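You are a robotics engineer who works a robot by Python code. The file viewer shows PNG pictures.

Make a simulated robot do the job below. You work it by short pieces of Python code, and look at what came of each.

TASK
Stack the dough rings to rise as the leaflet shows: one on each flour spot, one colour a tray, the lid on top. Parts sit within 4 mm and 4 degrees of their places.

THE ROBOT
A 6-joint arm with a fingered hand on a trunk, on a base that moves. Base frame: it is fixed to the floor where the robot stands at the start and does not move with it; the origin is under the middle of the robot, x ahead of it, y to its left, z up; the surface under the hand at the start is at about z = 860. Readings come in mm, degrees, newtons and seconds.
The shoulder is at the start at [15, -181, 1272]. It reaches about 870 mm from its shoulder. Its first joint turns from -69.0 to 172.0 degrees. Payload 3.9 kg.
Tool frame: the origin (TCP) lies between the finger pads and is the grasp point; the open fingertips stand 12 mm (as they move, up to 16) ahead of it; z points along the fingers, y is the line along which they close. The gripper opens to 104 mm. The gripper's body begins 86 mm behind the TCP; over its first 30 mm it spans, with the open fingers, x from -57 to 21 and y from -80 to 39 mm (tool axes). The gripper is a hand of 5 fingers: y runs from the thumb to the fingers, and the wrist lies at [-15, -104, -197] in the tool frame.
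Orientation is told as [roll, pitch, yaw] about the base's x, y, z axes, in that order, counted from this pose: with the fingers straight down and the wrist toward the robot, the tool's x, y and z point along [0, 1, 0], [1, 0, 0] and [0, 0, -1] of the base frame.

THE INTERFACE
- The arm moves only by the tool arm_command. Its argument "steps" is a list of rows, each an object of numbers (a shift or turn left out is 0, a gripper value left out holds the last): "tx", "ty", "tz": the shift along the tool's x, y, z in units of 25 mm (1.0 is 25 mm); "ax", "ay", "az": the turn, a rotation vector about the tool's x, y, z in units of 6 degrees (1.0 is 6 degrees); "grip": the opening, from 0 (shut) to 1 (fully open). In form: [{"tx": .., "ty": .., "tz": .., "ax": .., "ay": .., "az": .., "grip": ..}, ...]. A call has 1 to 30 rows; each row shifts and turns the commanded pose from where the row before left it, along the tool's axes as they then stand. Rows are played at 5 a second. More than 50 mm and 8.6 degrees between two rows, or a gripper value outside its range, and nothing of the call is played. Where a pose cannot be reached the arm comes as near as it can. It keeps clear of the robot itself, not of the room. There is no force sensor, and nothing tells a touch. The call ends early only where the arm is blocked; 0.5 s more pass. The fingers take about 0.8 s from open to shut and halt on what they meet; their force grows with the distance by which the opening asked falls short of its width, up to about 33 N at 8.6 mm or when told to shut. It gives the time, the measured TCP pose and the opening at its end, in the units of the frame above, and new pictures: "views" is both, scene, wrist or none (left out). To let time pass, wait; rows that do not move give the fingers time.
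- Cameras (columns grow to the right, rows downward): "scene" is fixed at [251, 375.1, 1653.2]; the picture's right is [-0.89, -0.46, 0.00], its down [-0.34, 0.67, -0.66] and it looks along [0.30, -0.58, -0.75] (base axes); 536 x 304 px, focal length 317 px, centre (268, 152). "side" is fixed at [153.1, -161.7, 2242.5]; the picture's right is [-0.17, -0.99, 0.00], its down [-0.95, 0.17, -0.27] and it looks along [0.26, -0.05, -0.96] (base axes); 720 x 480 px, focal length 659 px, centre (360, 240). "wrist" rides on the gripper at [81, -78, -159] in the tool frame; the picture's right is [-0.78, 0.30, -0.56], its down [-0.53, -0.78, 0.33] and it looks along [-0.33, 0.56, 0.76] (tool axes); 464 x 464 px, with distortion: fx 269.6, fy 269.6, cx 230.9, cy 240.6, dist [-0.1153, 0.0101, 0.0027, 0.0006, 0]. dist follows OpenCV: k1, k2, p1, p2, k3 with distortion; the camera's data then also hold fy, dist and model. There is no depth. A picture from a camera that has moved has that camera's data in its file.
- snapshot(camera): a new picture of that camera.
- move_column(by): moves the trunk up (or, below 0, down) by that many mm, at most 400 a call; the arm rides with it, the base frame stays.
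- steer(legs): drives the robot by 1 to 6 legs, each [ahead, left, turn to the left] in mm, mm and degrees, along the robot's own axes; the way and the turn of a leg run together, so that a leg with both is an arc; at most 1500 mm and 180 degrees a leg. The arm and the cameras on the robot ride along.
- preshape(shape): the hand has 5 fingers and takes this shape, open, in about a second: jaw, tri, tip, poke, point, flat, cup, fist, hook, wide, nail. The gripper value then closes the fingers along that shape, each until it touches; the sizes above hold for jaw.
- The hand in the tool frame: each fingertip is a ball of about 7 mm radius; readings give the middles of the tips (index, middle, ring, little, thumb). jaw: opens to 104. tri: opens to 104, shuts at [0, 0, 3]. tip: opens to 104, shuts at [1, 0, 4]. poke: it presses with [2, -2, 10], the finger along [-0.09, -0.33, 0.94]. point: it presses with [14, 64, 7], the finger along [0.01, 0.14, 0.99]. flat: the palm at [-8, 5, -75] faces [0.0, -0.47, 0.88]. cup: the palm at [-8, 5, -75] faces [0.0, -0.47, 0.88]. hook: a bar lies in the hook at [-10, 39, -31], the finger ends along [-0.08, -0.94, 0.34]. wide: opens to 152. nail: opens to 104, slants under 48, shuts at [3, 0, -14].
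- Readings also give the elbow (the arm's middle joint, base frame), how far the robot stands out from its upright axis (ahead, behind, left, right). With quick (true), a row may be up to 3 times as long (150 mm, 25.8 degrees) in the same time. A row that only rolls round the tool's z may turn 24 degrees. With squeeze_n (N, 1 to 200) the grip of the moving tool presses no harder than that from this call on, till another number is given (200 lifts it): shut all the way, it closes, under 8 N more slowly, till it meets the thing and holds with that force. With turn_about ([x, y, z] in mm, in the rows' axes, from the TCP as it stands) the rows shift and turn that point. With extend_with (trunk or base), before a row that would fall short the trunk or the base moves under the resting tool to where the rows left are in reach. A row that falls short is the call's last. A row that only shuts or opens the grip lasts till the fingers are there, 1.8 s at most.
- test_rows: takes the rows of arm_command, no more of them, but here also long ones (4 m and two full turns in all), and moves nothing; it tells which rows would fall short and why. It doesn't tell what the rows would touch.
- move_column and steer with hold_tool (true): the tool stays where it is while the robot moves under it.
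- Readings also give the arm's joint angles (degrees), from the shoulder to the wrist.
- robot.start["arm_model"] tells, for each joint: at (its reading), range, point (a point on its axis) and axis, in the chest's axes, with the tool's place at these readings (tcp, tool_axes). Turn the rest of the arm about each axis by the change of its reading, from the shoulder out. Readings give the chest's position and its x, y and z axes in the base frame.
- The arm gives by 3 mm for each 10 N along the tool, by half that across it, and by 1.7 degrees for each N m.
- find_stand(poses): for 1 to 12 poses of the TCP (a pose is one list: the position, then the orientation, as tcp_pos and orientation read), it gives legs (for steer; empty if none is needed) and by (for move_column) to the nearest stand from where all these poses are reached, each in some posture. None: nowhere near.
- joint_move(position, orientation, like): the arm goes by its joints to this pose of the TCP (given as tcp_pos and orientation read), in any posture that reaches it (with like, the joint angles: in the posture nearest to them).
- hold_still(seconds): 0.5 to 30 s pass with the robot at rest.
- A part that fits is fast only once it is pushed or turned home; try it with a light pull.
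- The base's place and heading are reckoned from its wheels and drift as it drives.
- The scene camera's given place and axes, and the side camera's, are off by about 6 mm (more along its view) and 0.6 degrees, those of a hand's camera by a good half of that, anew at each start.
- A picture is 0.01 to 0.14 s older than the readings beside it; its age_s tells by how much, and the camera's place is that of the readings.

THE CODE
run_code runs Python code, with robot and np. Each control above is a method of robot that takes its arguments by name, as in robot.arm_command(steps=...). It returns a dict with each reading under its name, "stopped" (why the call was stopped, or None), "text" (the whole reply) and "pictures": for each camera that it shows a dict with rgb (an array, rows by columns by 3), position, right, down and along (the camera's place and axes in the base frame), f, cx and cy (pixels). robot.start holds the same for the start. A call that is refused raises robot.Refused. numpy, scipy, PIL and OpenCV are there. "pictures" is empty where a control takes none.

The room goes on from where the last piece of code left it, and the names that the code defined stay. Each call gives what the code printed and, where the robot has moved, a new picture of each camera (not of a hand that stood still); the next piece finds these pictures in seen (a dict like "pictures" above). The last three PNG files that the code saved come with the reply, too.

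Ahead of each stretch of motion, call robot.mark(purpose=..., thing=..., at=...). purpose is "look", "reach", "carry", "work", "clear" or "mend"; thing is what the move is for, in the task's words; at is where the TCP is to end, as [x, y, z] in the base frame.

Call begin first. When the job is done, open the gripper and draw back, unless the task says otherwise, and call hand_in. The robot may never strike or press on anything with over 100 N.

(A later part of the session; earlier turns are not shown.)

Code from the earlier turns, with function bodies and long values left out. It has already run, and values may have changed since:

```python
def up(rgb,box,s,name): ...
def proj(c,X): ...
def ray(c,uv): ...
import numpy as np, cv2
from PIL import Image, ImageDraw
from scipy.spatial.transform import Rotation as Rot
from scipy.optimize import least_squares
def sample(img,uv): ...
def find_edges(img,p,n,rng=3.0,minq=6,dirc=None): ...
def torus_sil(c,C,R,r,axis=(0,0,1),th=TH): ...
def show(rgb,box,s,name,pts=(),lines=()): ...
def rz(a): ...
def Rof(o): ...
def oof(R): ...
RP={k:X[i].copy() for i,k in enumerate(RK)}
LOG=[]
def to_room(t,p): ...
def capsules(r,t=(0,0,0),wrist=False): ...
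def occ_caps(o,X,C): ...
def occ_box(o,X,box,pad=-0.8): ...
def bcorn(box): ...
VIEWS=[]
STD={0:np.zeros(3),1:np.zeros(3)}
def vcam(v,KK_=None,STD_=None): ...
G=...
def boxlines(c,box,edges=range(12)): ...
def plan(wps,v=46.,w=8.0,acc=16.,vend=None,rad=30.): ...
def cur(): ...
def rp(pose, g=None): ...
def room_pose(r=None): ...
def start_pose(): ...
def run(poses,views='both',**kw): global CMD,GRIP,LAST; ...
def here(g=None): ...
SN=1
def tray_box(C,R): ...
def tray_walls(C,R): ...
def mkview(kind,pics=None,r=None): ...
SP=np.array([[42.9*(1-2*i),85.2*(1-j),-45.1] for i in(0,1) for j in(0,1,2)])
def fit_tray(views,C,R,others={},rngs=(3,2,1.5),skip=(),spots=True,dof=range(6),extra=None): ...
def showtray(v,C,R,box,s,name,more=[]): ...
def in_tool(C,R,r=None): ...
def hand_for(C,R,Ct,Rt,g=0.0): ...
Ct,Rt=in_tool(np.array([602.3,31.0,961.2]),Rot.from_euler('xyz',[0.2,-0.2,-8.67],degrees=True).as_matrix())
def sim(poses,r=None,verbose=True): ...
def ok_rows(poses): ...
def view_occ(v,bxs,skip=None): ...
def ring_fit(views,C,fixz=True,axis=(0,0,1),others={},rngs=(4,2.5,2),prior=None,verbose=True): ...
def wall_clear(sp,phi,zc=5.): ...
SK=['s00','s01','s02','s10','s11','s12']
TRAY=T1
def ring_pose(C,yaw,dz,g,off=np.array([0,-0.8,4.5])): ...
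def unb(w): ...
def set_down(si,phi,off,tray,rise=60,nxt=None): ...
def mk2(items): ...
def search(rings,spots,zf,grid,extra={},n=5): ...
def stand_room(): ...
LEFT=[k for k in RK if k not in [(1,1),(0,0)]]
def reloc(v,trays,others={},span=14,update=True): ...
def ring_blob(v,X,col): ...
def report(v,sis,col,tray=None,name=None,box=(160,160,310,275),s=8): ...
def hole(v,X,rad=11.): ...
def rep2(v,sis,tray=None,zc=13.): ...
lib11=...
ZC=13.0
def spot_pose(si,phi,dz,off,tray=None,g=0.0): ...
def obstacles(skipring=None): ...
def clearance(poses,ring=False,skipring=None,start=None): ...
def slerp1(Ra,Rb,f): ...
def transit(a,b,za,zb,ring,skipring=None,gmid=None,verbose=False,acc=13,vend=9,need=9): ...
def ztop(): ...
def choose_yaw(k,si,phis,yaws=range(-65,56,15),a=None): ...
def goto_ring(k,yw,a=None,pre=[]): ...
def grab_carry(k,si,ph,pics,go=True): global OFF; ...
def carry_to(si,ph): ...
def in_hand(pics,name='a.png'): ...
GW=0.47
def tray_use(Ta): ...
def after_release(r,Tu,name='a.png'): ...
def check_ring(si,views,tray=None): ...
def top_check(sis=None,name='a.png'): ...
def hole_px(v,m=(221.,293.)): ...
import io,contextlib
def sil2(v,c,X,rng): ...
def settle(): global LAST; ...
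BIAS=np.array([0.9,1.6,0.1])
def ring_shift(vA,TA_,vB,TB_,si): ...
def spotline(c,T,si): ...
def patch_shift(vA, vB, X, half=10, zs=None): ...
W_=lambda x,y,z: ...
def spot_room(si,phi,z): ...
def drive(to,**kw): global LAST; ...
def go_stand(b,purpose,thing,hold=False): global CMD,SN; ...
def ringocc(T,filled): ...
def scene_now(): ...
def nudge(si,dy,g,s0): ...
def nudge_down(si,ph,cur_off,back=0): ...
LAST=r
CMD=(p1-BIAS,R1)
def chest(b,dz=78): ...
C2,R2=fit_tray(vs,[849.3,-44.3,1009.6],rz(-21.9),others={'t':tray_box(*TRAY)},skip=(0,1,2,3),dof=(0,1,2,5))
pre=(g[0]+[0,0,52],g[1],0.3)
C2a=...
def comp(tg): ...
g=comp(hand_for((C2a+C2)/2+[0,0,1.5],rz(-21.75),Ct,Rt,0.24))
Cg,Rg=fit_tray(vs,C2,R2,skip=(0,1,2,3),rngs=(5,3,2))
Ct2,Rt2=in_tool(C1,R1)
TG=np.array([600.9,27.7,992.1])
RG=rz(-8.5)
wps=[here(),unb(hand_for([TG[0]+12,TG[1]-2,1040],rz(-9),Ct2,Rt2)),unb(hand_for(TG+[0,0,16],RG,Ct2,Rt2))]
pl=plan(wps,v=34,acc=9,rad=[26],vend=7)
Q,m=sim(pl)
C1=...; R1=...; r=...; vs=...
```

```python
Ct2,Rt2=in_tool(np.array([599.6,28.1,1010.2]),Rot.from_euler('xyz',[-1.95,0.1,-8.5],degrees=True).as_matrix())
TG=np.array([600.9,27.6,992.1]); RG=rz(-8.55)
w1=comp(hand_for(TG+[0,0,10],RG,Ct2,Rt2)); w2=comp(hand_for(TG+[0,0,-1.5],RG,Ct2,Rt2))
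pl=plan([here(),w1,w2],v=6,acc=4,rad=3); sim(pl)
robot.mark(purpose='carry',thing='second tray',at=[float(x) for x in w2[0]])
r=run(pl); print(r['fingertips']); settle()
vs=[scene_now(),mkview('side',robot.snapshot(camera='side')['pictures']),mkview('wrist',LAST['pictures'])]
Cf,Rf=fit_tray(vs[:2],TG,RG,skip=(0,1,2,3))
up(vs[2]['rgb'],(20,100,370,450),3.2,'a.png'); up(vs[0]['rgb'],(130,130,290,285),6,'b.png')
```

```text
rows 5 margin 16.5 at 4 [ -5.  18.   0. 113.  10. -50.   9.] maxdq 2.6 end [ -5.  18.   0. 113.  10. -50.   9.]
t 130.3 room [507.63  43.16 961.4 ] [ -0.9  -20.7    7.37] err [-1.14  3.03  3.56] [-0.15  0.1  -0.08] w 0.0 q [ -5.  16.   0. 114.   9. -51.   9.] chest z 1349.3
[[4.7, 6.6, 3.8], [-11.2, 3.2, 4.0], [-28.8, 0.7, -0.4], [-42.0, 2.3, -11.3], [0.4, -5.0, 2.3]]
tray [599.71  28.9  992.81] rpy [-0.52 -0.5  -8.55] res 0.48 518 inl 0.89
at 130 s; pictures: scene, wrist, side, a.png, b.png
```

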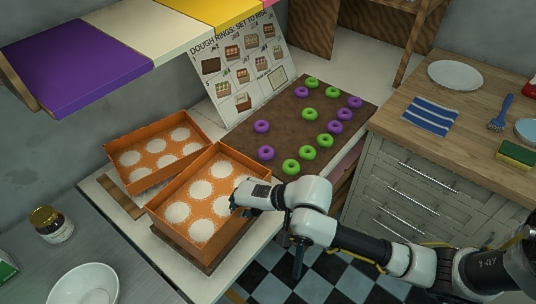

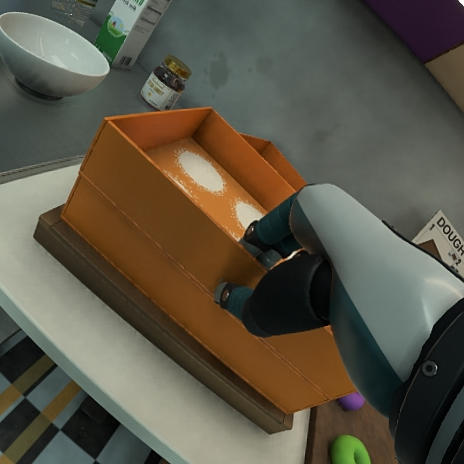

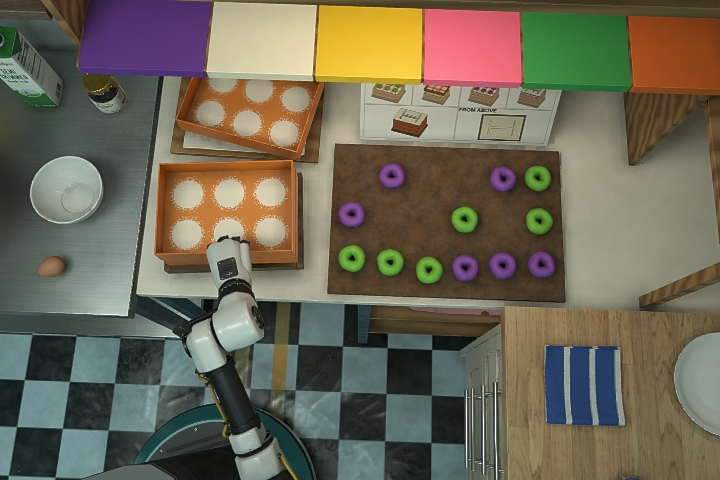

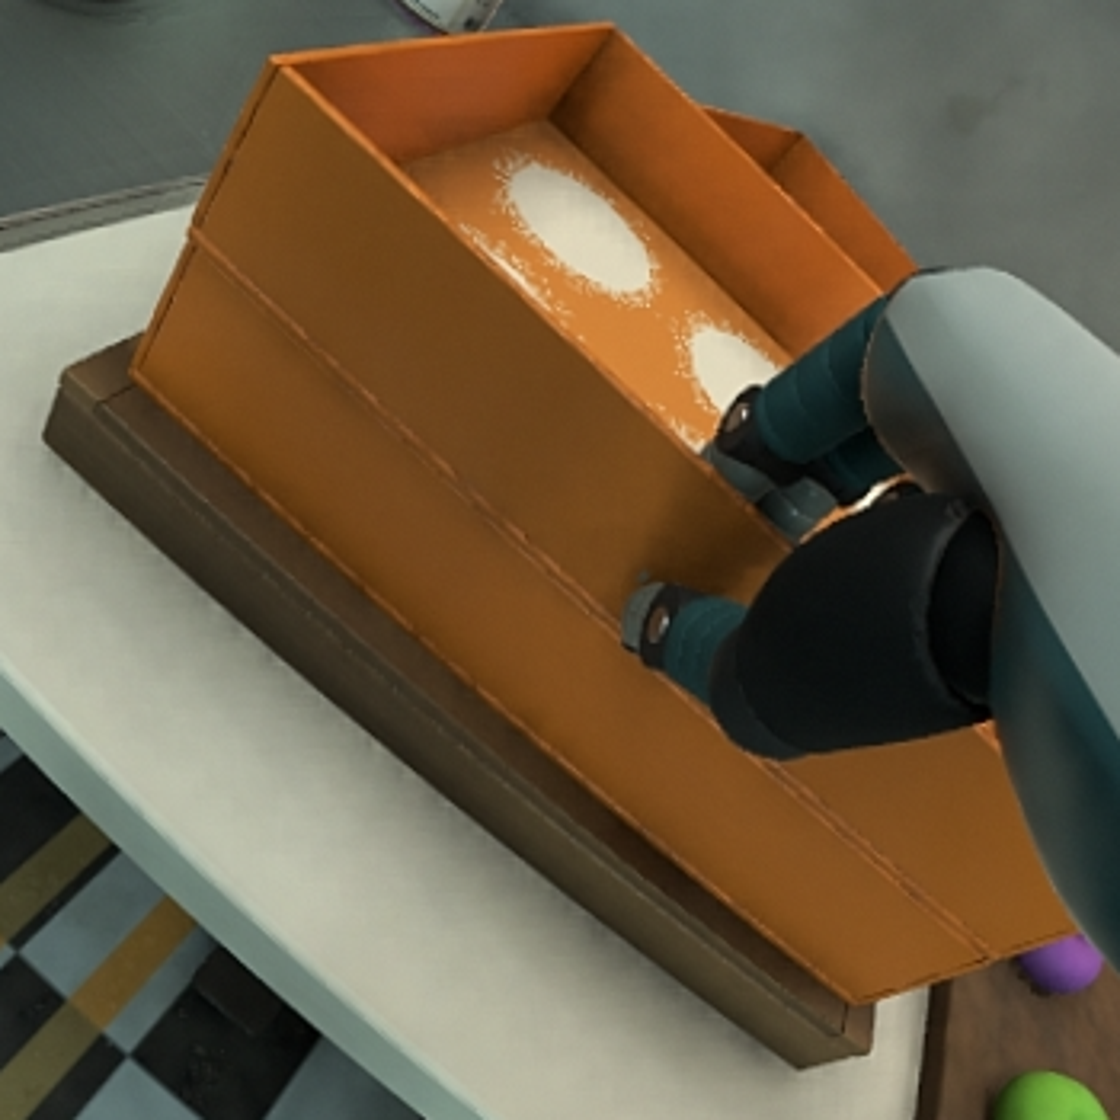

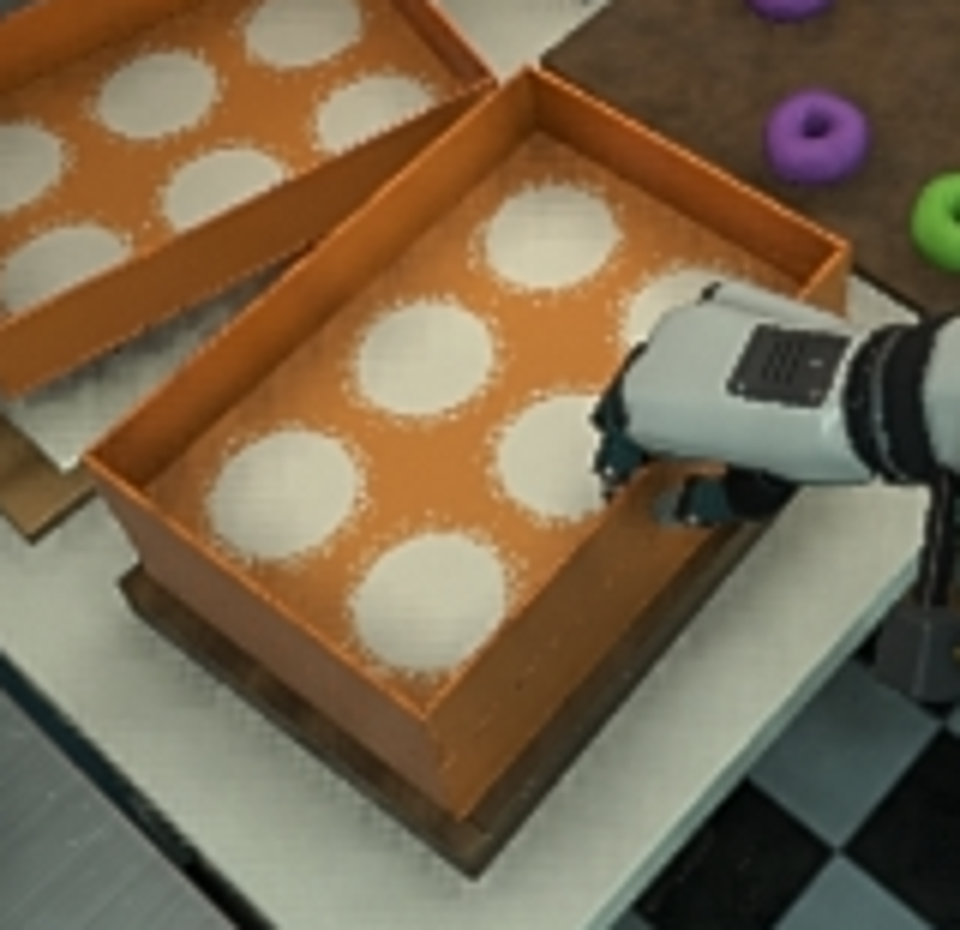

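```python
C3,R3=fit_tray(vs[:2],[848,-51,959.5],rz(-26.2),others={'t':tray_box(TG,RG)},skip=(0,1,2,3),dof=(0,1,2,5))
STK={'s':(np.r_[C3[:2],915.],R3,np.array([95,135,45]))}
T1=TRAY; TRAY=(np.array([600.3,28.3,992.1]),rz(-8.55)); TYAW=-8.55; FILLED=[]; LEVEL=2; THING='green ring'
p,R=start_pose(); k=(2,0)
hov=unb(rp([RP[k][0],RP[k][1],950,0,0,-5],0.8))
pl1=[(p+[0,0,2],R,0.12),(p+[0,0,4],R,0.25)]+plan([(p+[0,0,4],R,0.25),(p+[4,0,66],R,0.25),rp([520,-120,1025,0,-3,-5],0.5),rp([490,-190,1000,0,0,-5],0.7),hov],rad=[22,60,40])
Q,m=sim(pl1); print(m.round(),np.array([to_room(STD[SN],x[0]) for x in pl1]).round().tolist())
```

```text
tray [846.89 -49.3  960.08] rpy [  0.     0.   -26.13] res 0.51 445 inl 0.9
rows 13 margin 17.0 at 0 [ -5.  18.   0. 113.  10. -50.   9.] maxdq 9.4 end [-12.  63.   0.  95.  48. -46.  24.]
[17. 17. 18. 19. 24. 26. 30. 33. 27. 19. 19. 23. 24.] [[509.0, 40.0, 960.0], [509.0, 40.0, 962.0], [509.0, 40.0, 973.0], [511.0, 40.0, 998.0], [513.0, 25.0, 1023.0], [515.0, -17.0, 1024.0], [517.0, -59.0, 1025.0], [518.0, -100.0, 1024.0], [511.0, -140.0, 1017.0], [496.0, -174.0, 1003.0], [484.0, -196.0, 978.0], [478.0, -204.0, 958.0], [476.0, -207.0, 950.0]]
at 130 s; pictures: none, as the robot has not moved
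```

```python
if ok_rows(pl1):
    robot.mark(purpose='clear',thing='second tray',at=[float(x) for x in hov[0]])
    r=run(pl1,views=None)
    robot.mark(purpose='reach',thing=THING,at=[float(x) for x in hov[0]])
    r=robot.preshape(shape='tip'); LAST=r; LOG.append(r); GRIP=1.0; pics=settle()
    vs=[scene_now(),mkview('side',robot.snapshot(camera='side')['pictures']),mkview('wrist',pics)]
    Cf,Rf=fit_tray(vs[:2],*TRAY,skip=(0,1,2,3)); Cf,Rf=fit_tray(vs[:2],*TRAY,skip=(0,1,2,3),dof=(0,1,2,5))
    print(STD[SN]); reloc(vs[2],[T1,TRAY],STK,span=0)
    up(vs[0]['rgb'],(130,130,290,285),5,'b.png')
```

```text
t 133.3 room [ 476.33 -207.65  950.1 ] [ 0.    0.1  -4.83] err [ 0.65 -0.91  0.2 ] [0.01 0.1  0.17] w 84.1 q [-13.  63.   0.  97.  47. -46.  26.] chest z 1349.0
tray [599.47  28.5  991.9 ] rpy [-0.23 -0.01 -8.69] res 0.48 582 inl 0.92
tray [599.42  28.29 991.99] rpy [ 0.    0.   -8.61] res 0.49 579 inl 0.92
[ 2.37 11.56  0.37]
drift [ 1.21 12.56  0.22  0.81] res 0.38 381
at 134 s; pictures: scene, wrist, side, b.png
```

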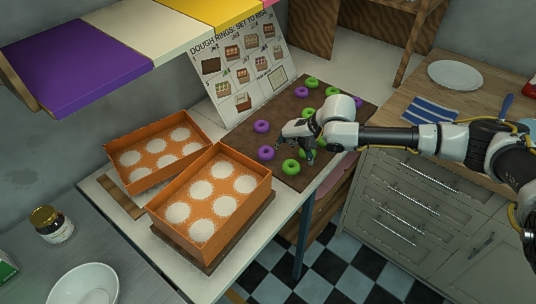

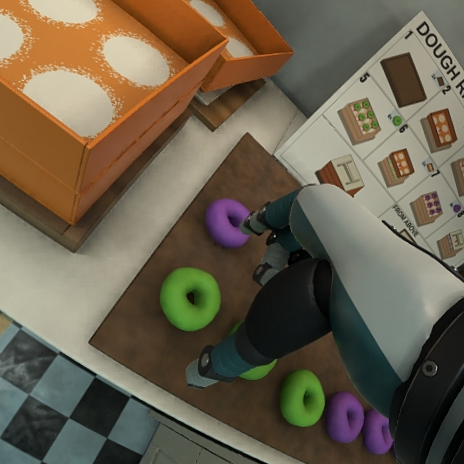

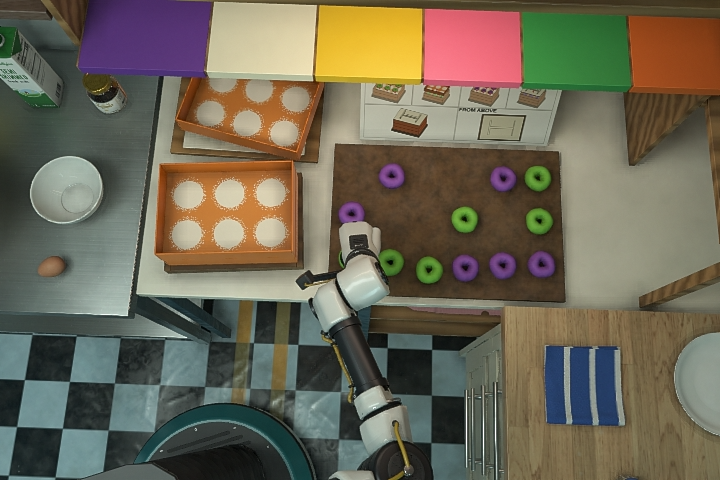

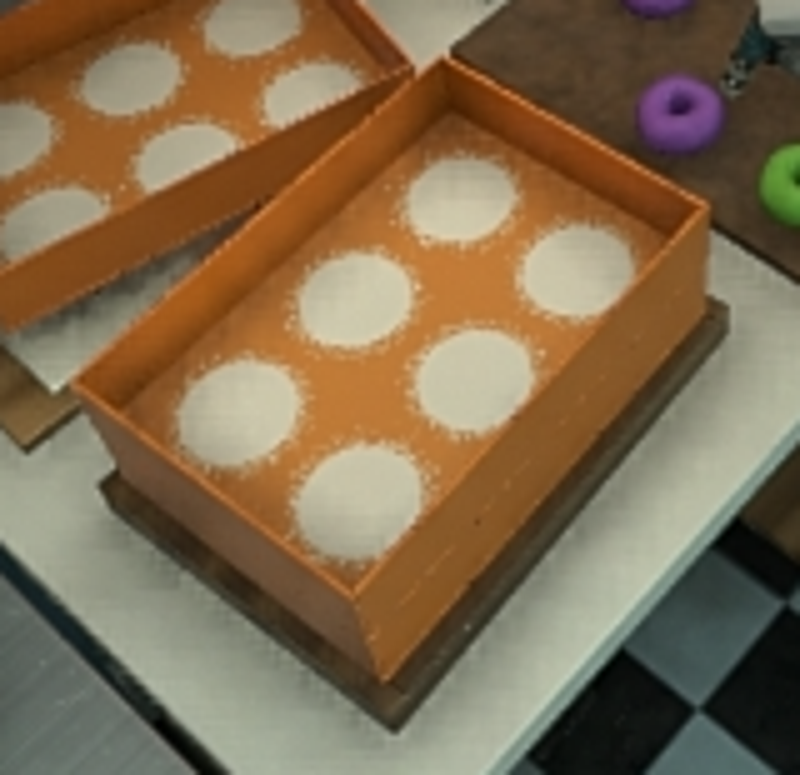

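```python
TRAY=(np.array([599.7,28.3,992.1]),rz(-8.6)); TYAW=-8.6; AIM=np.array([0.5,0.0,0])
lib12=r'''
def chroma(img,col):
    im=img.astype(float)+6; s=im.sum(2)
    return ((im[...,1]-im[...,0]) if col=='g' else (im[...,2]-im[...,1]))/s
def outline(v,c,X,col):
    ch=chroma(v['rgb'],col); m=proj(c,X)[0]; rad=28*c['f']/np.linalg.norm(X-c['position'])
    th=np.linspace(0,2*np.pi,72,endpoint=False); u=np.c_[np.cos(th),np.sin(th)]; rs=np.arange(.45*rad,1.5*rad,.2)
    pr=sample(ch[...,None],m+rs[None,:,None]*u[:,None,:])[...,0]; lvl=np.percentile(pr[:,:int(len(rs)*.3)],60); E=[]
    for i in range(len(th)):
        a=pr[i]; k=np.nonzero(a>lvl*.55)[0]
        if len(k)==0: continue
        gaps=np.nonzero(np.diff(k)>1)[0]; j=k[gaps[0]] if len(gaps) else k[-1]
        if j>len(rs)-12: continue
        out=a[min(j+14,len(a)-1)]; thr=(a[max(j-12,0)]+max(out,-.02))/2; jj=j-10
        while jj<len(a)-1 and a[jj]>thr: jj+=1
        E.append((m+rs[max(jj,0)]*u[i],u[i]))
    if not E: return np.zeros((0,2))
    p=np.array([e[0] for e in E]); n=np.array([e[1] for e in E])
    e,ok,mm=find_edges(v['rgb'],p,n,1.2,4); p=np.where(ok[:,None],e,p)
    return p
def ell_dist(o,D,C,Rr,sx,sy):
    th=np.linspace(0,2*np.pi,120,endpoint=False); K_=C+np.c_[G['rR']*sx*np.cos(th),G['rR']*sy*np.sin(th),0*th]@Rr.T-o
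    t=D@K_.T; d=np.sqrt(np.maximum((K_*K_).sum(1)-t*t,0)); return d.min(1)
def ring_model_fit(views,C0,Rh,col,held,walls={},ymid=None):
    O=[]
    for v in views:
        c=vcam(v); p=outline(v,c,C0,col)
        if len(p):
            D=ray(c,p); Xs=c['position']+D*((C0-c['position'])@D.T)[:,None]
            if v['kind']=='wrist': ok=~view_occ(v,walls)(c['position'],Xs)
            else:
                F=np.array(v['r']['fingertips']); pp=to_room(STD[v['stand']],v['r']['tcp_pos']); Rt_=rz(STD[v['stand']][2])@Rof(v['r']['orientation']); tw=lambda x:pp+Rt_@np.array(x,float)
                caps=capsules(v['r'],STD[v['stand']])[10:]+[(tw(F[0]),tw((3,47,-30)),10),(tw((3,47,-30)),tw((8,25,-72)),12),(tw(F[4]),tw((0,-42,-40)),11),(tw((0,-42,-40)),tw((0,-40,-90)),19),(tw((-10,30,-34)),tw((-9,0,-36)),12),(tw((-27,26,-40)),tw((-25,0,-42)),12),(tw((-43,18,-50)),tw((-39,0,-50)),12)]
                ok=~occ_caps(c['position'],Xs,caps)
                for b in walls.values(): ok&=~occ_box(c['position'],Xs,b,1)
            p=p[ok]
        v['robs']=p
        if len(p)>=6: O.append((c,ray(c,p),np.linalg.norm(C0-c['position'])/c['f'],v['kind']))
    def f(y):
        C=C0+Rh@y[:3]; Rr=Rh@Rot.from_euler('y',y[3],degrees=True).as_matrix()
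        out=[(ell_dist(c['position'],D,C,Rr,y[4],y[5])-G['rr']-y[6]*(k!='wrist'))/np.hypot(1.0,.4*mp)/max(1,len(D)/14)**.5 for c,D,mp,k in O]
        pri=[y[0]/6,y[2]/(2 if held else .7),y[3]/(20 if held else 1),(y[4]-1.06)/.07,(y[5]-(.82 if held else .95))/.1,y[6]/1.0]+([(y[1]-ymid)/1.5] if ymid is not None else [y[1]/6])
        return np.concatenate(out+[pri])
    o=least_squares(f,[0,0,0,0,1.05,.9,0],loss='soft_l1',f_scale=1.2); return C0+Rh@o.x[:3],o.x,[len(v['robs']) for v in views]
def tray_wrist(v,spots):
    with contextlib.redirect_stdout(io.StringIO()): C,R=fit_tray([v],*TRAY,dof=(0,1,2),skip=(0,1,2,3),spots=spots)
    return C,R
def in_hand(name='a.png'):
    pics=settle(); v=mkview('wrist',pics); vs=scene_now(); Ta=tray_wrist(v,[i for i in range(6) if i not in FILLED])
    dT=Ta[0]-TRAY[0]; v['cam']=dict(v['cam']); v['cam']['position']=v['cam']['position']-rz(-STD[SN][2])@dT
    LAST['tcp_pos']=(np.array(LAST['tcp_pos'])-rz(-STD[SN][2])@dT).tolist(); v['r']['tcp_pos']=vs['r']['tcp_pos']=LAST['tcp_pos']
    p,Rh=room_pose(); F=np.array(LAST['fingertips']); ym=(F[0,1]+F[4,1])/2-1.0; walls={i:b for i,b in enumerate(tray_walls(*TRAY))}
    C0=p+Rh@[0.5,0,6.]; C,x,n=ring_model_fit([v,vs],C0,Rh,THING[0],True,walls,ym); o=Rh.T@(C-p)
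    print('tray seen off',dT.round(1),'in hand',o.round(1),'tilt %.0f sx %.2f sy %.2f'%tuple(x[3:6]),n,'tips-1: %.1f'%ym,'w',LAST['gripper_width'])
    if name: show(v['rgb'],(150,215,290,360),3.5,name,pts=[(v['robs'],'red'),(proj(vcam(v),C),'yellow')])
    return o,x[3]
def set_down(si,phi,off):
    tg=comp(spot_pose(si,phi,0.0,off,(TRAY[0]+AIM,TRAY[1]),GRIP))
    pl=plan([here(),tg],v=9,acc=8,vend=6)+[(tg[0],tg[1],GRIP),(tg[0],tg[1],0.61)]
    robot.mark(purpose='carry',thing=THING,at=[float(x) for x in tg[0]])
    r=run(pl,views='wrist'); pics=settle(); v=mkview('wrist',pics); vs=scene_now(); Ta=tray_wrist(v,[i for i in range(6) if i not in FILLED+[si]])
    dT=Ta[0]-TRAY[0]; v['cam']=dict(v['cam']); v['cam']['position']=v['cam']['position']-rz(-STD[SN][2])@dT; v['r']['tcp_pos']=(np.array(LAST['tcp_pos'])-rz(-STD[SN][2])@dT).tolist()
    X=TRAY[0]+TRAY[1]@(SP[si]+[0,0,ZC]); walls={i:b for i,b in enumerate(tray_walls(*TRAY))}; Rh=room_pose()[1]
    C,x,n=ring_model_fit([v,vs],X,Rh,THING[0],False,walls); print('released',SK[si],'off',(TRAY[1].T@(C-X)).round(1),n,'dT',dT.round(1)); FILLED.append(si); return r
def top_check(sis=None,name=None):
    v=mkview('side',robot.snapshot(camera='side')['pictures']); vs=scene_now(); walls={i:b for i,b in enumerate(tray_walls(*TRAY))}
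    for si in sis or FILLED:
        X=TRAY[0]+TRAY[1]@(SP[si]+[0,0,ZC]); C,x,n=ring_model_fit([v,vs],X,TRAY[1],THING[0],False,walls)
        print(SK[si],'outline',(TRAY[1].T@(C-X)).round(1),n,'hole',(TRAY[1].T@hole(v,X))[:2].round(1))
    if name: show(v['rgb'],(145,145,310,270),6,name,lines=[(torus_sil(vcam(v),TRAY[0]+TRAY[1]@(SP[si]+[0,0,ZC]),G['rR'],G['rr'])[0],'red') for si in FILLED])
def grab_carry(k,si,ph,go=True):
    pics=settle(); v=mkview('wrist',pics); Cr=ring_fit([v],RP[k],rngs=(5,3,2),verbose=False); p,Rh=room_pose(); o=Rh.T@(Cr-p); print('ring vs map',(Cr-RP[k])[:2].round(1),'in tool',o.round(1),'n',len(v['robs']),'w',LAST['gripper_width'])
    if np.abs(o[:2]).max()>5 or len(v['robs'])<15: raise RuntimeError('ring off')
    p,R=start_pose(); d=np.array([o[0]-.3,o[1]+1.0,o[2]-4.5]); d[np.abs(d)<[1.3,2.3,2.3]]=0; p2=p+R@d
    robot.mark(purpose='reach',thing=THING,at=[float(x) for x in p2])
    run([(p2,R,0.58),(p2,R,GW)],views=None,squeeze_n=2); LEFT.remove(k)
    if go: return carry_to(si,ph)
'''
exec(lib12)
CUR,ph=3,40; g=unb(ring_pose(RP[k],-5,0,0.68,np.array([0,-.8,4.8])))
pl=plan([here(),g],v=24,acc=10,vend=7); pl=[(a,b,0.8 if i==0 else 0.68) for i,(a,b,_) in enumerate(pl)]
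robot.mark(purpose='reach',thing=THING,at=[float(x) for x in g[0]])
r=run(pl,views='wrist')
r=grab_carry(k,CUR,ph)
o,tilt=in_hand()
```

```text
t 135.8 room [ 476.95 -205.91  893.9 ] [ 0.    0.1  -4.98] err [0.49 0.9  2.05] [0.01 0.1  0.02] w 67.6 q [ -6.  51.   0.  88.  43. -46.  15.] chest z 1349.0
ring vs map [ 0.6 -1.2] in tool [1.7 0.4 7. ] n 33 w 67.6
t 137.1 room [ 477.85 -204.61  890.1 ] [ 0.    0.   -4.98] err [1.27 0.84 0.72] [0.   0.   0.02] w 48.4 q [ -6.  51.   0.  88.  42. -46.  14.] chest z 1349.0
plan: rows 16 margin 19 far-clear -3.5 min-clear -3.5 dv 80 fy 0.75 lift 22 dq 9
Traceback (most recent call last):
  File "code93", line 86, in <module>
    r=grab_carry(k,CUR,ph)
RuntimeError: no path
at 137 s; pictures: scene, wrist, side
```

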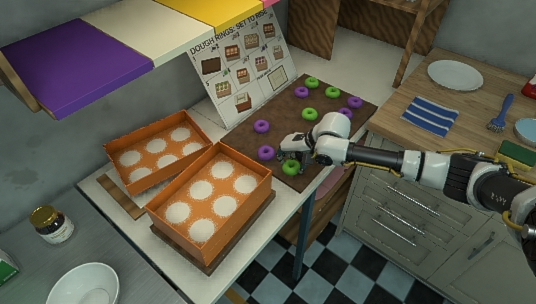

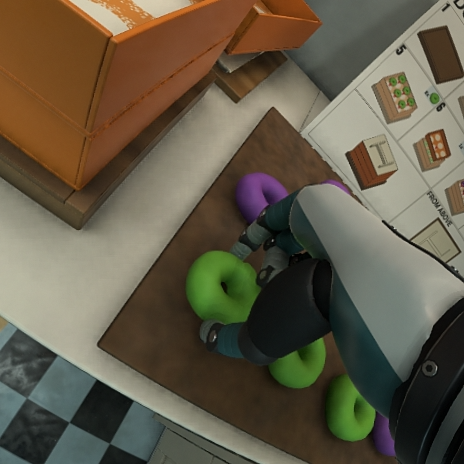

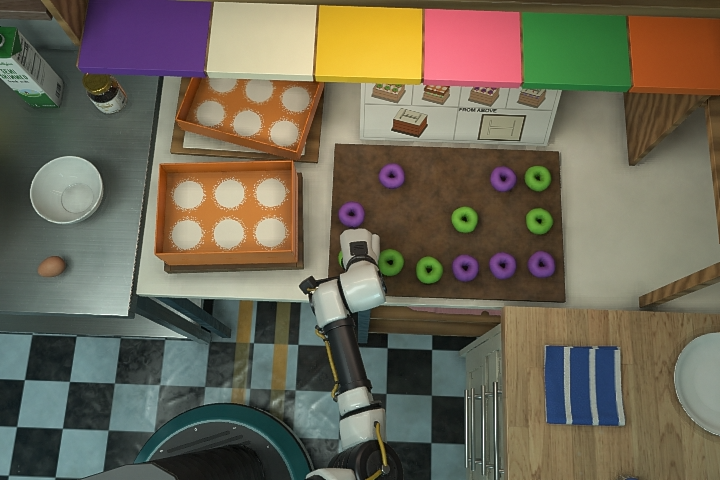

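```python
src=lib11[lib11.index('def transit'):lib11.index('def ztop')]
src=src.replace("for lift in (0,10,22):","for lift in (0,25,50,75,100,130):").replace("max(za+(lift if za>zb else 0),a[0][2])","max(min(za+lift,zb) if za<zb else za,a[0][2])").replace("max(zb+(lift if zb>za else 0),b[0][2])","max(min(zb+lift,za) if zb<za else zb,b[0][2])")
src=src.replace("-(0 if np.linalg.norm(d)<380 else 6)","+2").replace("rad=([22] if A[0][2]-a[0][2]>3 else [])+[150]+([22] if Bq[0][2]-b[0][2]>3 else [])","rad=([22+(lift*.4 if za<zb else 0)] if A[0][2]-a[0][2]>3 else [])+[150]+([22+(lift*.4 if zb<za else 0)] if Bq[0][2]-b[0][2]>3 else [])")
exec(src)
r=carry_to(CUR,ph)
o,tilt=in_hand()
```

```text
plan: rows 17 margin 7 far-clear 13.3 min-clear 10.9 dv 80 fy 0.25 lift 75 dq 15
t 141.6 room [569.03 120.54 979.  ] [ 0.    0.1  31.42] err [-1.37  2.41 -0.9 ] [-0.05  0.09  0.02] w 45.7 q [ 25.   8.   0.  95.  22. -86. -20.] chest z 1349.7
tray seen off [-0.5 -1.2 -0.7] in hand [ 2.4 -1.4  5.9] tilt -9 sx 1.04 sy 0.89 [42, 41] tips-1: -2.1 w 45.7
at 142 s; pictures: scene, wrist, side, a.png
```

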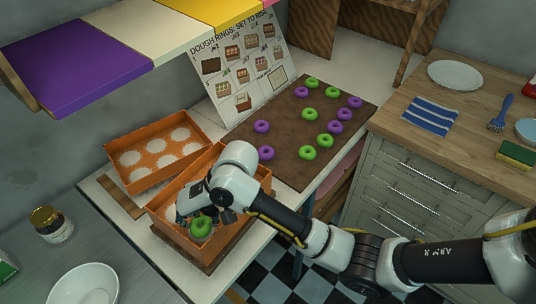

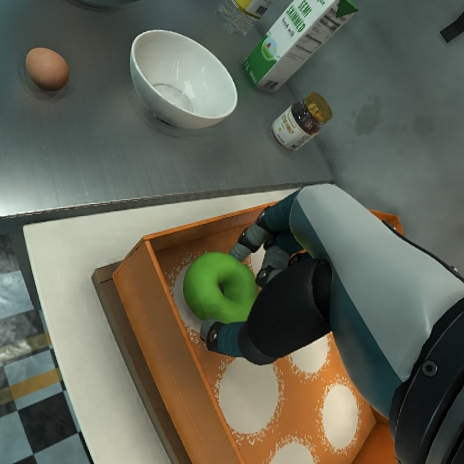

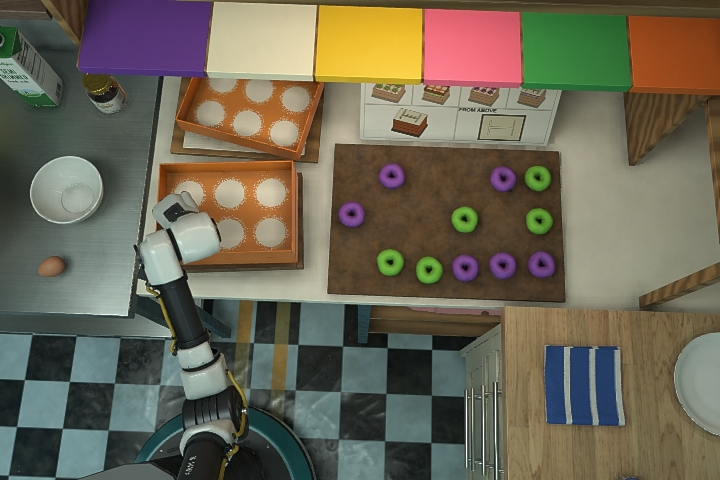

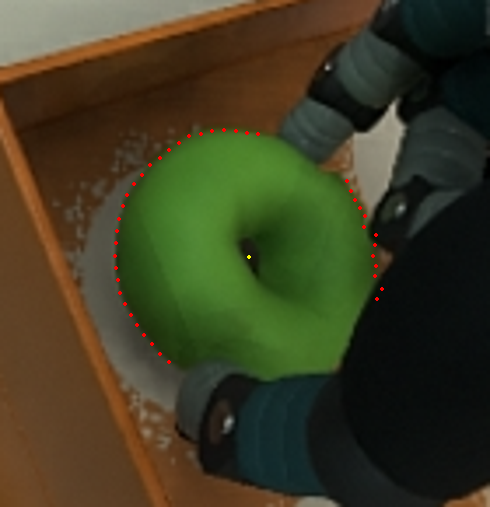

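```python
r=set_down(CUR,ph,np.array([2.0,-1.6,5.9]))
k=(2,1); CUR=0; yw,ph=choose_yaw(k,CUR,(-45,42),yaws=(-65,-50,-35,25))
```

```text
t 143.3 room [573.84 117.86 965.7 ] [ 0.    0.1  31.42] err [-1.06  2.17 -0.04] [-0.18  0.18  0.18] w 64.4 q [ 25.   8.   0.  92.  22. -83. -21.] chest z 1349.7
released s10 off [-0.1 -1.1 -0.1] [53, 47] dT [ 0.2  0.4 -0.2]
yaw -50 phi 42 margins 19 15 clear 9.4 9.7 rows 17 18
yaw -35 phi 42 margins 19 17 clear 8.2 8.1 rows 16 18
yaw 25 phi 42 margins 17 13 clear 7.9 9.5 rows 17 17
at 143 s; pictures: scene, wrist, side
```

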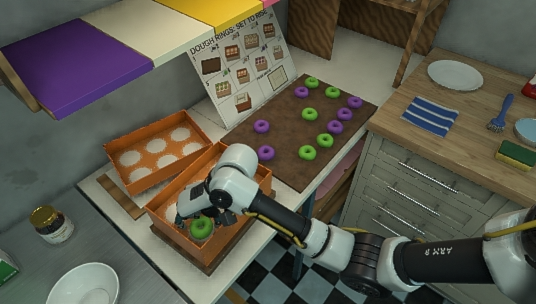

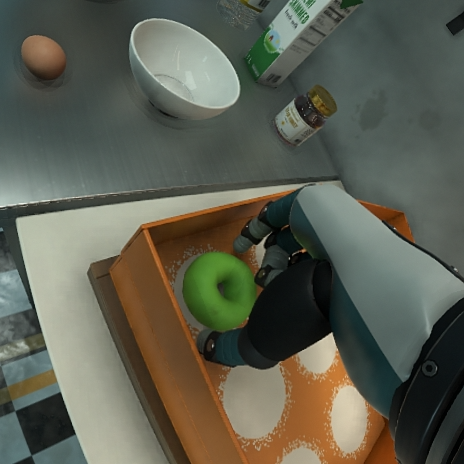

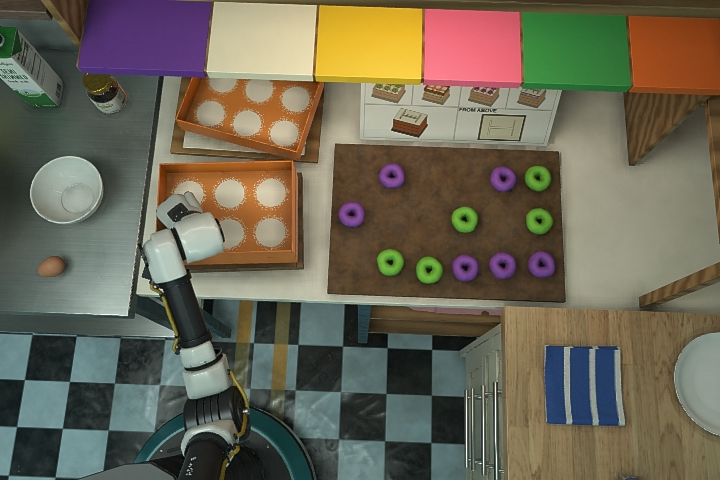

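```python
BIAS=np.array([0.4,1.5,0.4])
yw,ph=25,41
r=goto_ring(k,yw); top_check()
r=grab_carry(k,CUR,ph)
o,tilt=in_hand()
```

```text
plan: rows 17 margin 17 far-clear 8.0 min-clear 0.3 dv 0 fy 0.50 lift 25 dq 9
t 147.2 room [ 454.55 -284.1   892.7 ] [ 0.2   0.1  24.92] err [-0.05 -0.35  1.15] [ 0.14  0.17 -0.08] w 70.0 q [  7.  58.   0.  60.  88. -57. -54.] chest z 1350.1
s10 outline [ 0.8 -1.1 -0.8] [72, 72] hole [1.5 4.2]
ring vs map [-1.4  0.4] in tool [ 1.5 -0.8  5.4] n 34 w 70.0
t 149.3 room [ 455.45 -284.39  893.8 ] [ 0.1   0.2  24.92] err [ 0.85 -0.65  2.25] [ 0.01  0.22 -0.08] w 44.0 q [  8.  58.   0.  61.  88. -57. -53.] chest z 1350.1
plan: rows 18 margin 14 far-clear 10.1 min-clear 10.1 dv 0 fy 0.50 lift 50 dq 10
t 153.5 room [654.88 107.16 980.1 ] [ 0.1  -0.1  32.72] err [-0.85  1.73  0.5 ] [ 0.14 -0.03  0.32] w 41.6 q [ 41.   9.   0.  68.  24. -77. -28.] chest z 1349.7
tray seen off [-0.2 -0.5 -1.4] in hand [ 5.9 -2.1  8.2] tilt -20 sx 0.92 sy 0.94 [42, 47] tips-1: -1.7 w 41.6
at 154 s; pictures: scene, wrist, side, a.png
```

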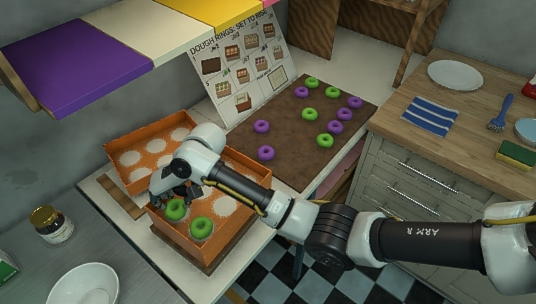

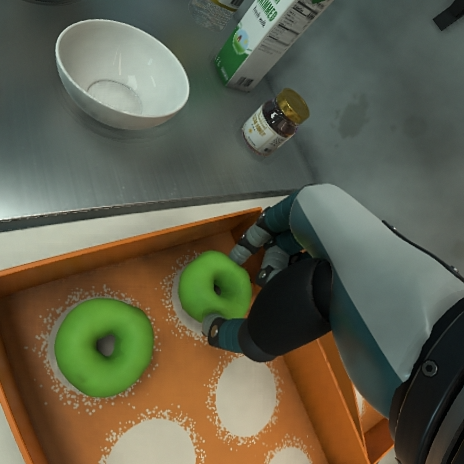

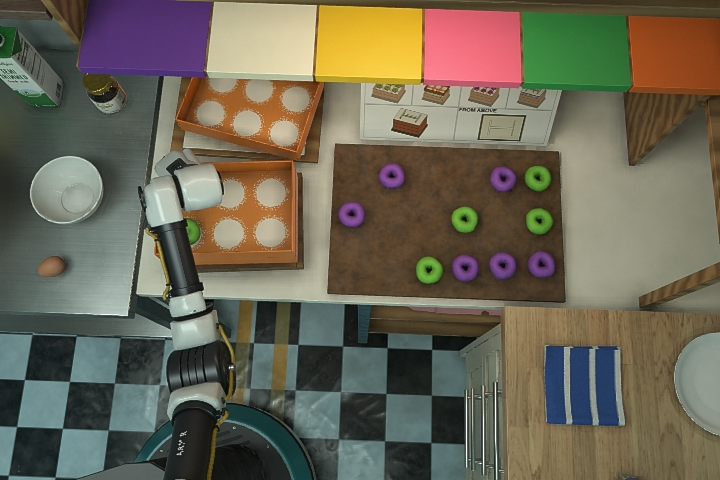

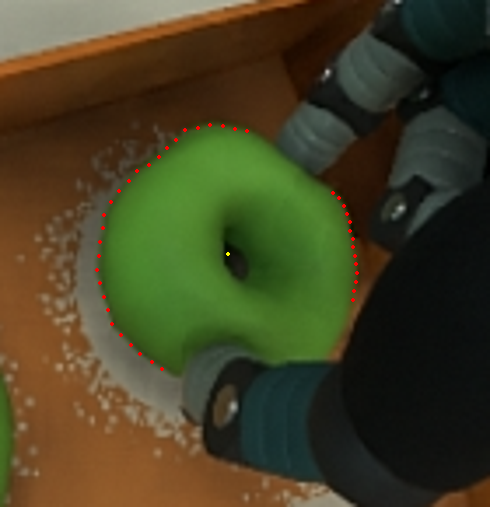

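```python
def touch_down(si,phi,off,name='a.png'):
    tg=comp(spot_pose(si,phi,0.0,off,(TRAY[0]+AIM,TRAY[1]),GRIP)); robot.mark(purpose='carry',thing=THING,at=[float(x) for x in tg[0]])
    run(plan([here(),tg],v=9,acc=8,vend=6),views='wrist'); return measure_down(si,name)
def measure_down(si,name=None,held=True):
    pics=settle(); v=mkview('wrist',pics); vs=scene_now(); Ta=tray_wrist(v,[i for i in range(6) if i not in FILLED+[si]])
    dT=Ta[0]-TRAY[0]; v['cam']=dict(v['cam']); v['cam']['position']=v['cam']['position']-rz(-STD[SN][2])@dT
    LAST['tcp_pos']=(np.array(LAST['tcp_pos'])-rz(-STD[SN][2])@dT).tolist(); v['r']['tcp_pos']=vs['r']['tcp_pos']=LAST['tcp_pos']
    X=TRAY[0]+TRAY[1]@(SP[si]+[0,0,ZC]); walls={i:b for i,b in enumerate(tray_walls(*TRAY))}; p,Rh=room_pose()
    C,x,n=ring_model_fit([v,vs],X,Rh,THING[0],held,walls); d=TRAY[1].T@(C-X)
    print(SK[si],'off',d.round(1),'in tool',(Rh.T@(C-p)).round(1),'tilt %.0f sx %.2f sy %.2f'%tuple(x[3:6]),n,'dT',dT.round(1),'w',LAST['gripper_width'])
    if name: show(v['rgb'],(150,215,290,360),3.5,name,pts=[(v['robs'],'red'),(proj(vcam(v),C),'yellow')],lines=[(torus_sil(vcam(v),X,G['rR'],G['rr'])[0],'yellow')])
    return d
d=touch_down(CUR,ph,np.array([4.5,-2,6.0]))
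```

```text
t 155.1 room [659.99 103.68 967.9 ] [-0.2   0.1  32.22] err [-0.33  2.01  2.51] [-0.11  0.1   0.09] w 41.6 q [ 42.   8.   0.  64.  24. -74. -29.] chest z 1349.7
s00 off [0.3 1.  0.1] in tool [ 5.9 -2.7  7.1] tilt -12 sx 1.00 sy 0.97 [43, 46] dT [-0.8  0.3 -0.2] w 41.6
at 155 s; pictures: scene, wrist, side, a.png
```

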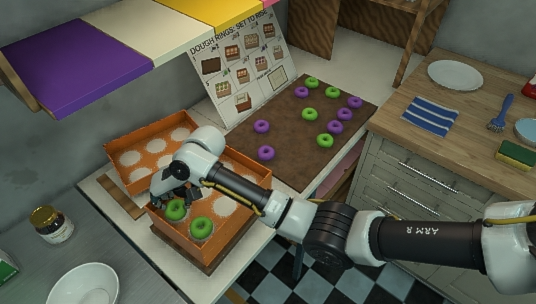

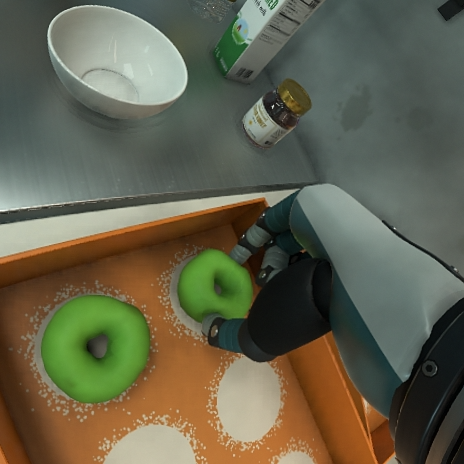

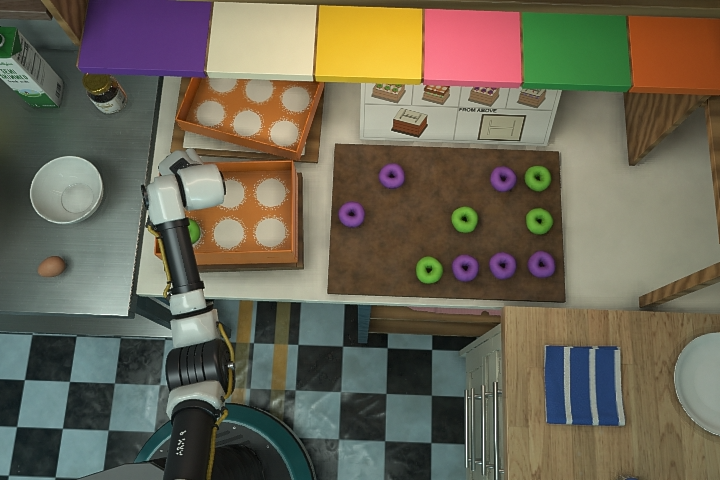

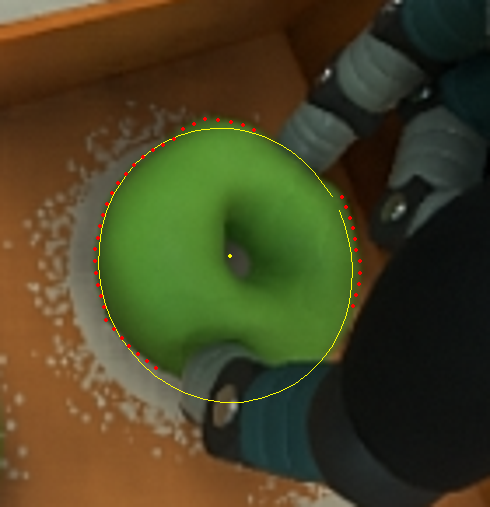

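```python
def release(si,g=0.6,name=None):
    p,R=start_pose(); robot.mark(purpose='clear',thing=THING,at=[float(x) for x in p]); run([(p,R,g)],views='wrist'); d=measure_down(si,name,False); FILLED.append(si); return d
d=release(CUR,0.585)
k=(2,2); CUR=4; yw,ph=choose_yaw(k,CUR,(-55,50),yaws=(-65,-50,10,25))
```

```text
t 156.2 room [659.79 103.28 967.2 ] [-0.2   0.2  32.22] err [-0.53  1.61  1.81] [-0.16  0.18  0.09] w 59.6 q [ 42.   9.   0.  64.  24. -74. -29.] chest z 1349.7
s00 off [-0.2  1.  -0. ] in tool [ 6.9 -2.7  6.4] tilt -0 sx 1.05 sy 1.01 [52, 55] dT [-0.5 -0.1  0.3] w 59.6
yaw -65 phi -55 margins 21 10 clear 15.0 14.4 rows 19 16
yaw -50 phi -55 margins 16 10 clear 15.1 14.4 rows 18 16
yaw -50 phi 50 margins 16 13 clear 15.1 15.1 rows 18 18
at 156 s; pictures: scene, wrist, side
```

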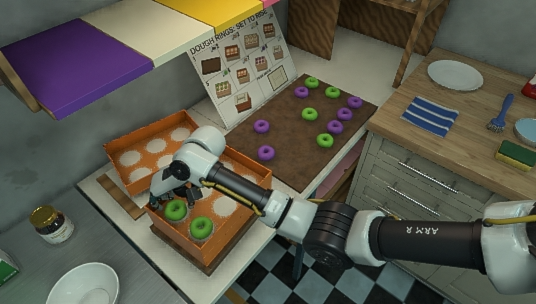

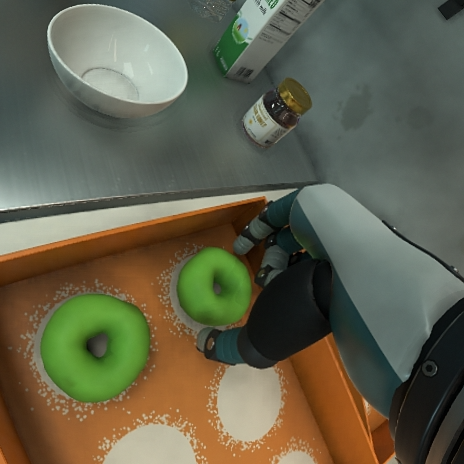

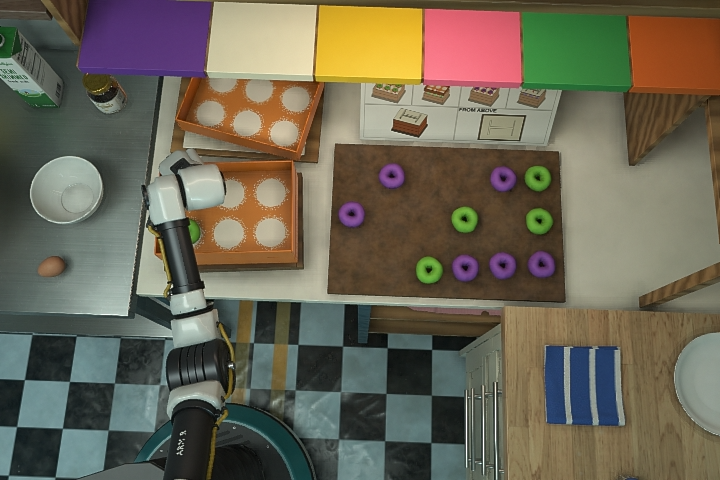

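```python
yw,ph=-50,52
r=goto_ring(k,yw); top_check()
r=grab_carry(k,CUR,ph)
o,tilt=in_hand()
```

```text
plan: rows 18 margin 15 far-clear 15.2 min-clear -0.6 dv 0 fy 0.50 lift 0 dq 10
t 160.2 room [ 422.23 -361.02  890.  ] [  0.     0.1  -49.88] err [-1.27  0.43 -1.55] [0.08 0.06 0.12] w 69.2 q [ -9.  56.   0.  73.  27. -48.  60.] chest z 1350.0
s10 outline [ 0.8 -1.1 -0.9] [72, 72] hole [1.5 4.1]
s00 outline [-0.4  0.9 -0.8] [72, 72] hole [0.5 4.6]
ring vs map [ 1.6 -0.8] in tool [ 3.  -0.1  4. ] n 37 w 69.2
t 162.3 room [ 425.53 -360.    889.9 ] [  0.     0.1  -49.88] err [-0.06 -0.31 -1.65] [0.08 0.06 0.12] w 45.5 q [ -8.  56.   0.  73.  26. -49.  59.] chest z 1350.0
plan: rows 19 margin 15 far-clear 15.0 min-clear 15.0 dv 50 fy 0.50 lift 0 dq 10
t 166.7 room [557.44  36.79 980.  ] [ 0.1   0.   43.52] err [-0.53  2.55  0.4 ] [0.07 0.07 0.12] w 47.7 q [ 24.  25.   0.  92.  45. -85. -31.] chest z 1349.7
tray seen off [ 1.  -0.5  0.1] in hand [18.   0.3 -5.5] tilt -10 sx 1.55 sy 1.14 [6, 21] tips-1: -1.9 w 47.7
at 167 s; pictures: scene, wrist, side, a.png
```

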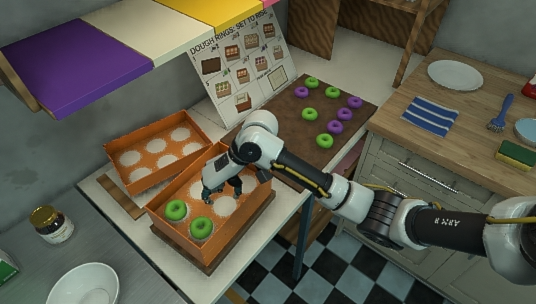

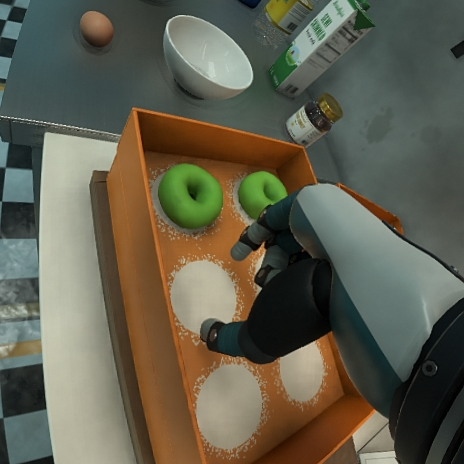

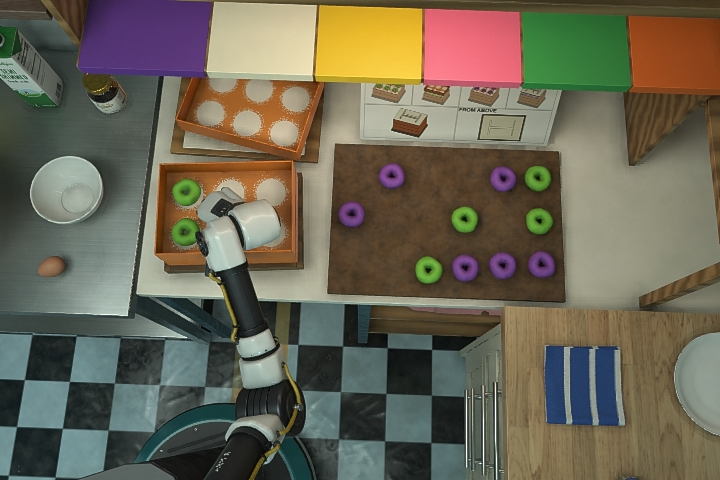

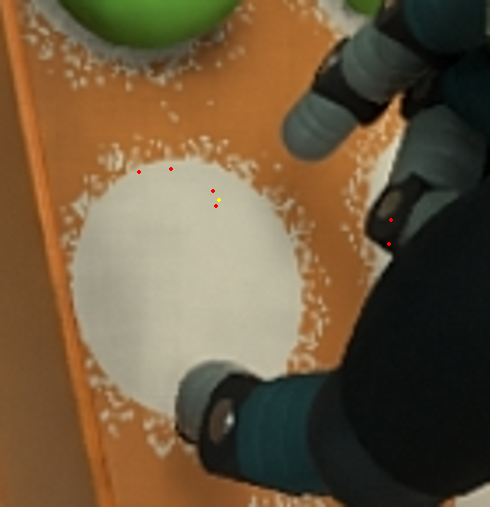

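```python
for r_ in LOG[-3:]: print(r_['fingertips'][0],r_['fingertips'][4],r_['gripper_width'])
print([ (r_['time_s'],r_['gripper_width'],round(r_['fingertips'][0][1]-r_['fingertips'][4][1],1)) for r_ in LOG if r_['shape']=='tip' and r_['gripper_width']<50])
LEFT.append(k); vs=[mkview('side'),mkview('scene')]
Cn=ring_fit(vs,RP[k],rngs=(5,3,2)); print(Cn-RP[k])
a=Image.fromarray(VIEWS[4]['rgb']).crop((405,248,455,293)).resize((500,450),Image.BICUBIC); b=Image.fromarray(vs[0]['rgb']).crop((405,248,455,293)).resize((500,450),Image.BICUBIC)
w=Image.fromarray(LOG[-3]['pictures']['wrist']['rgb']).crop((160,215,290,365)).resize((390,450),Image.BICUBIC)
im=Image.new('RGB',(1390,450)); im.paste(a,(0,0)); im.paste(b,(500,0)); im.paste(w,(1000,0)); im.save('a.png')
```

```text
[0.2, 42.4, 4.0] [-0.1, -42.7, 3.1] 69.2
[-0.4, 28.4, 3.9] [-0.1, -32.2, 2.9] 45.5
[-0.3, 30.4, 4.0] [-0.1, -32.2, 2.9] 47.7
[(23.8, 42.6, 57.2), (30.2, 22.3, 37.4), (37.7, 49.6, 64.3), (39.1, 44.3, 60.5), (42.8, 43.5, 59.7), (51.7, 48.0, 64.3), (55.5, 42.8, 57.6), (62.5, 47.1, 61.7), (66.3, 45.7, 61.6), (74.8, 45.4, 59.8), (78.9, 44.9, 59.8), (87.7, 45.4, 61.1), (92.6, 43.9, 59.7), (137.1, 48.4, 63.9), (141.6, 45.7, 62.0), (149.3, 44.0, 60.4), (153.5, 41.6, 55.2), (155.1, 41.6, 55.2), (162.3, 45.5, 60.6), (166.7, 47.7, 62.6)]
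ring [ 423.34 -358.01  887.14] n [48, 32] res 0.61
[-0.05  1.32 -0.01]
at 167 s; pictures: a.png
```

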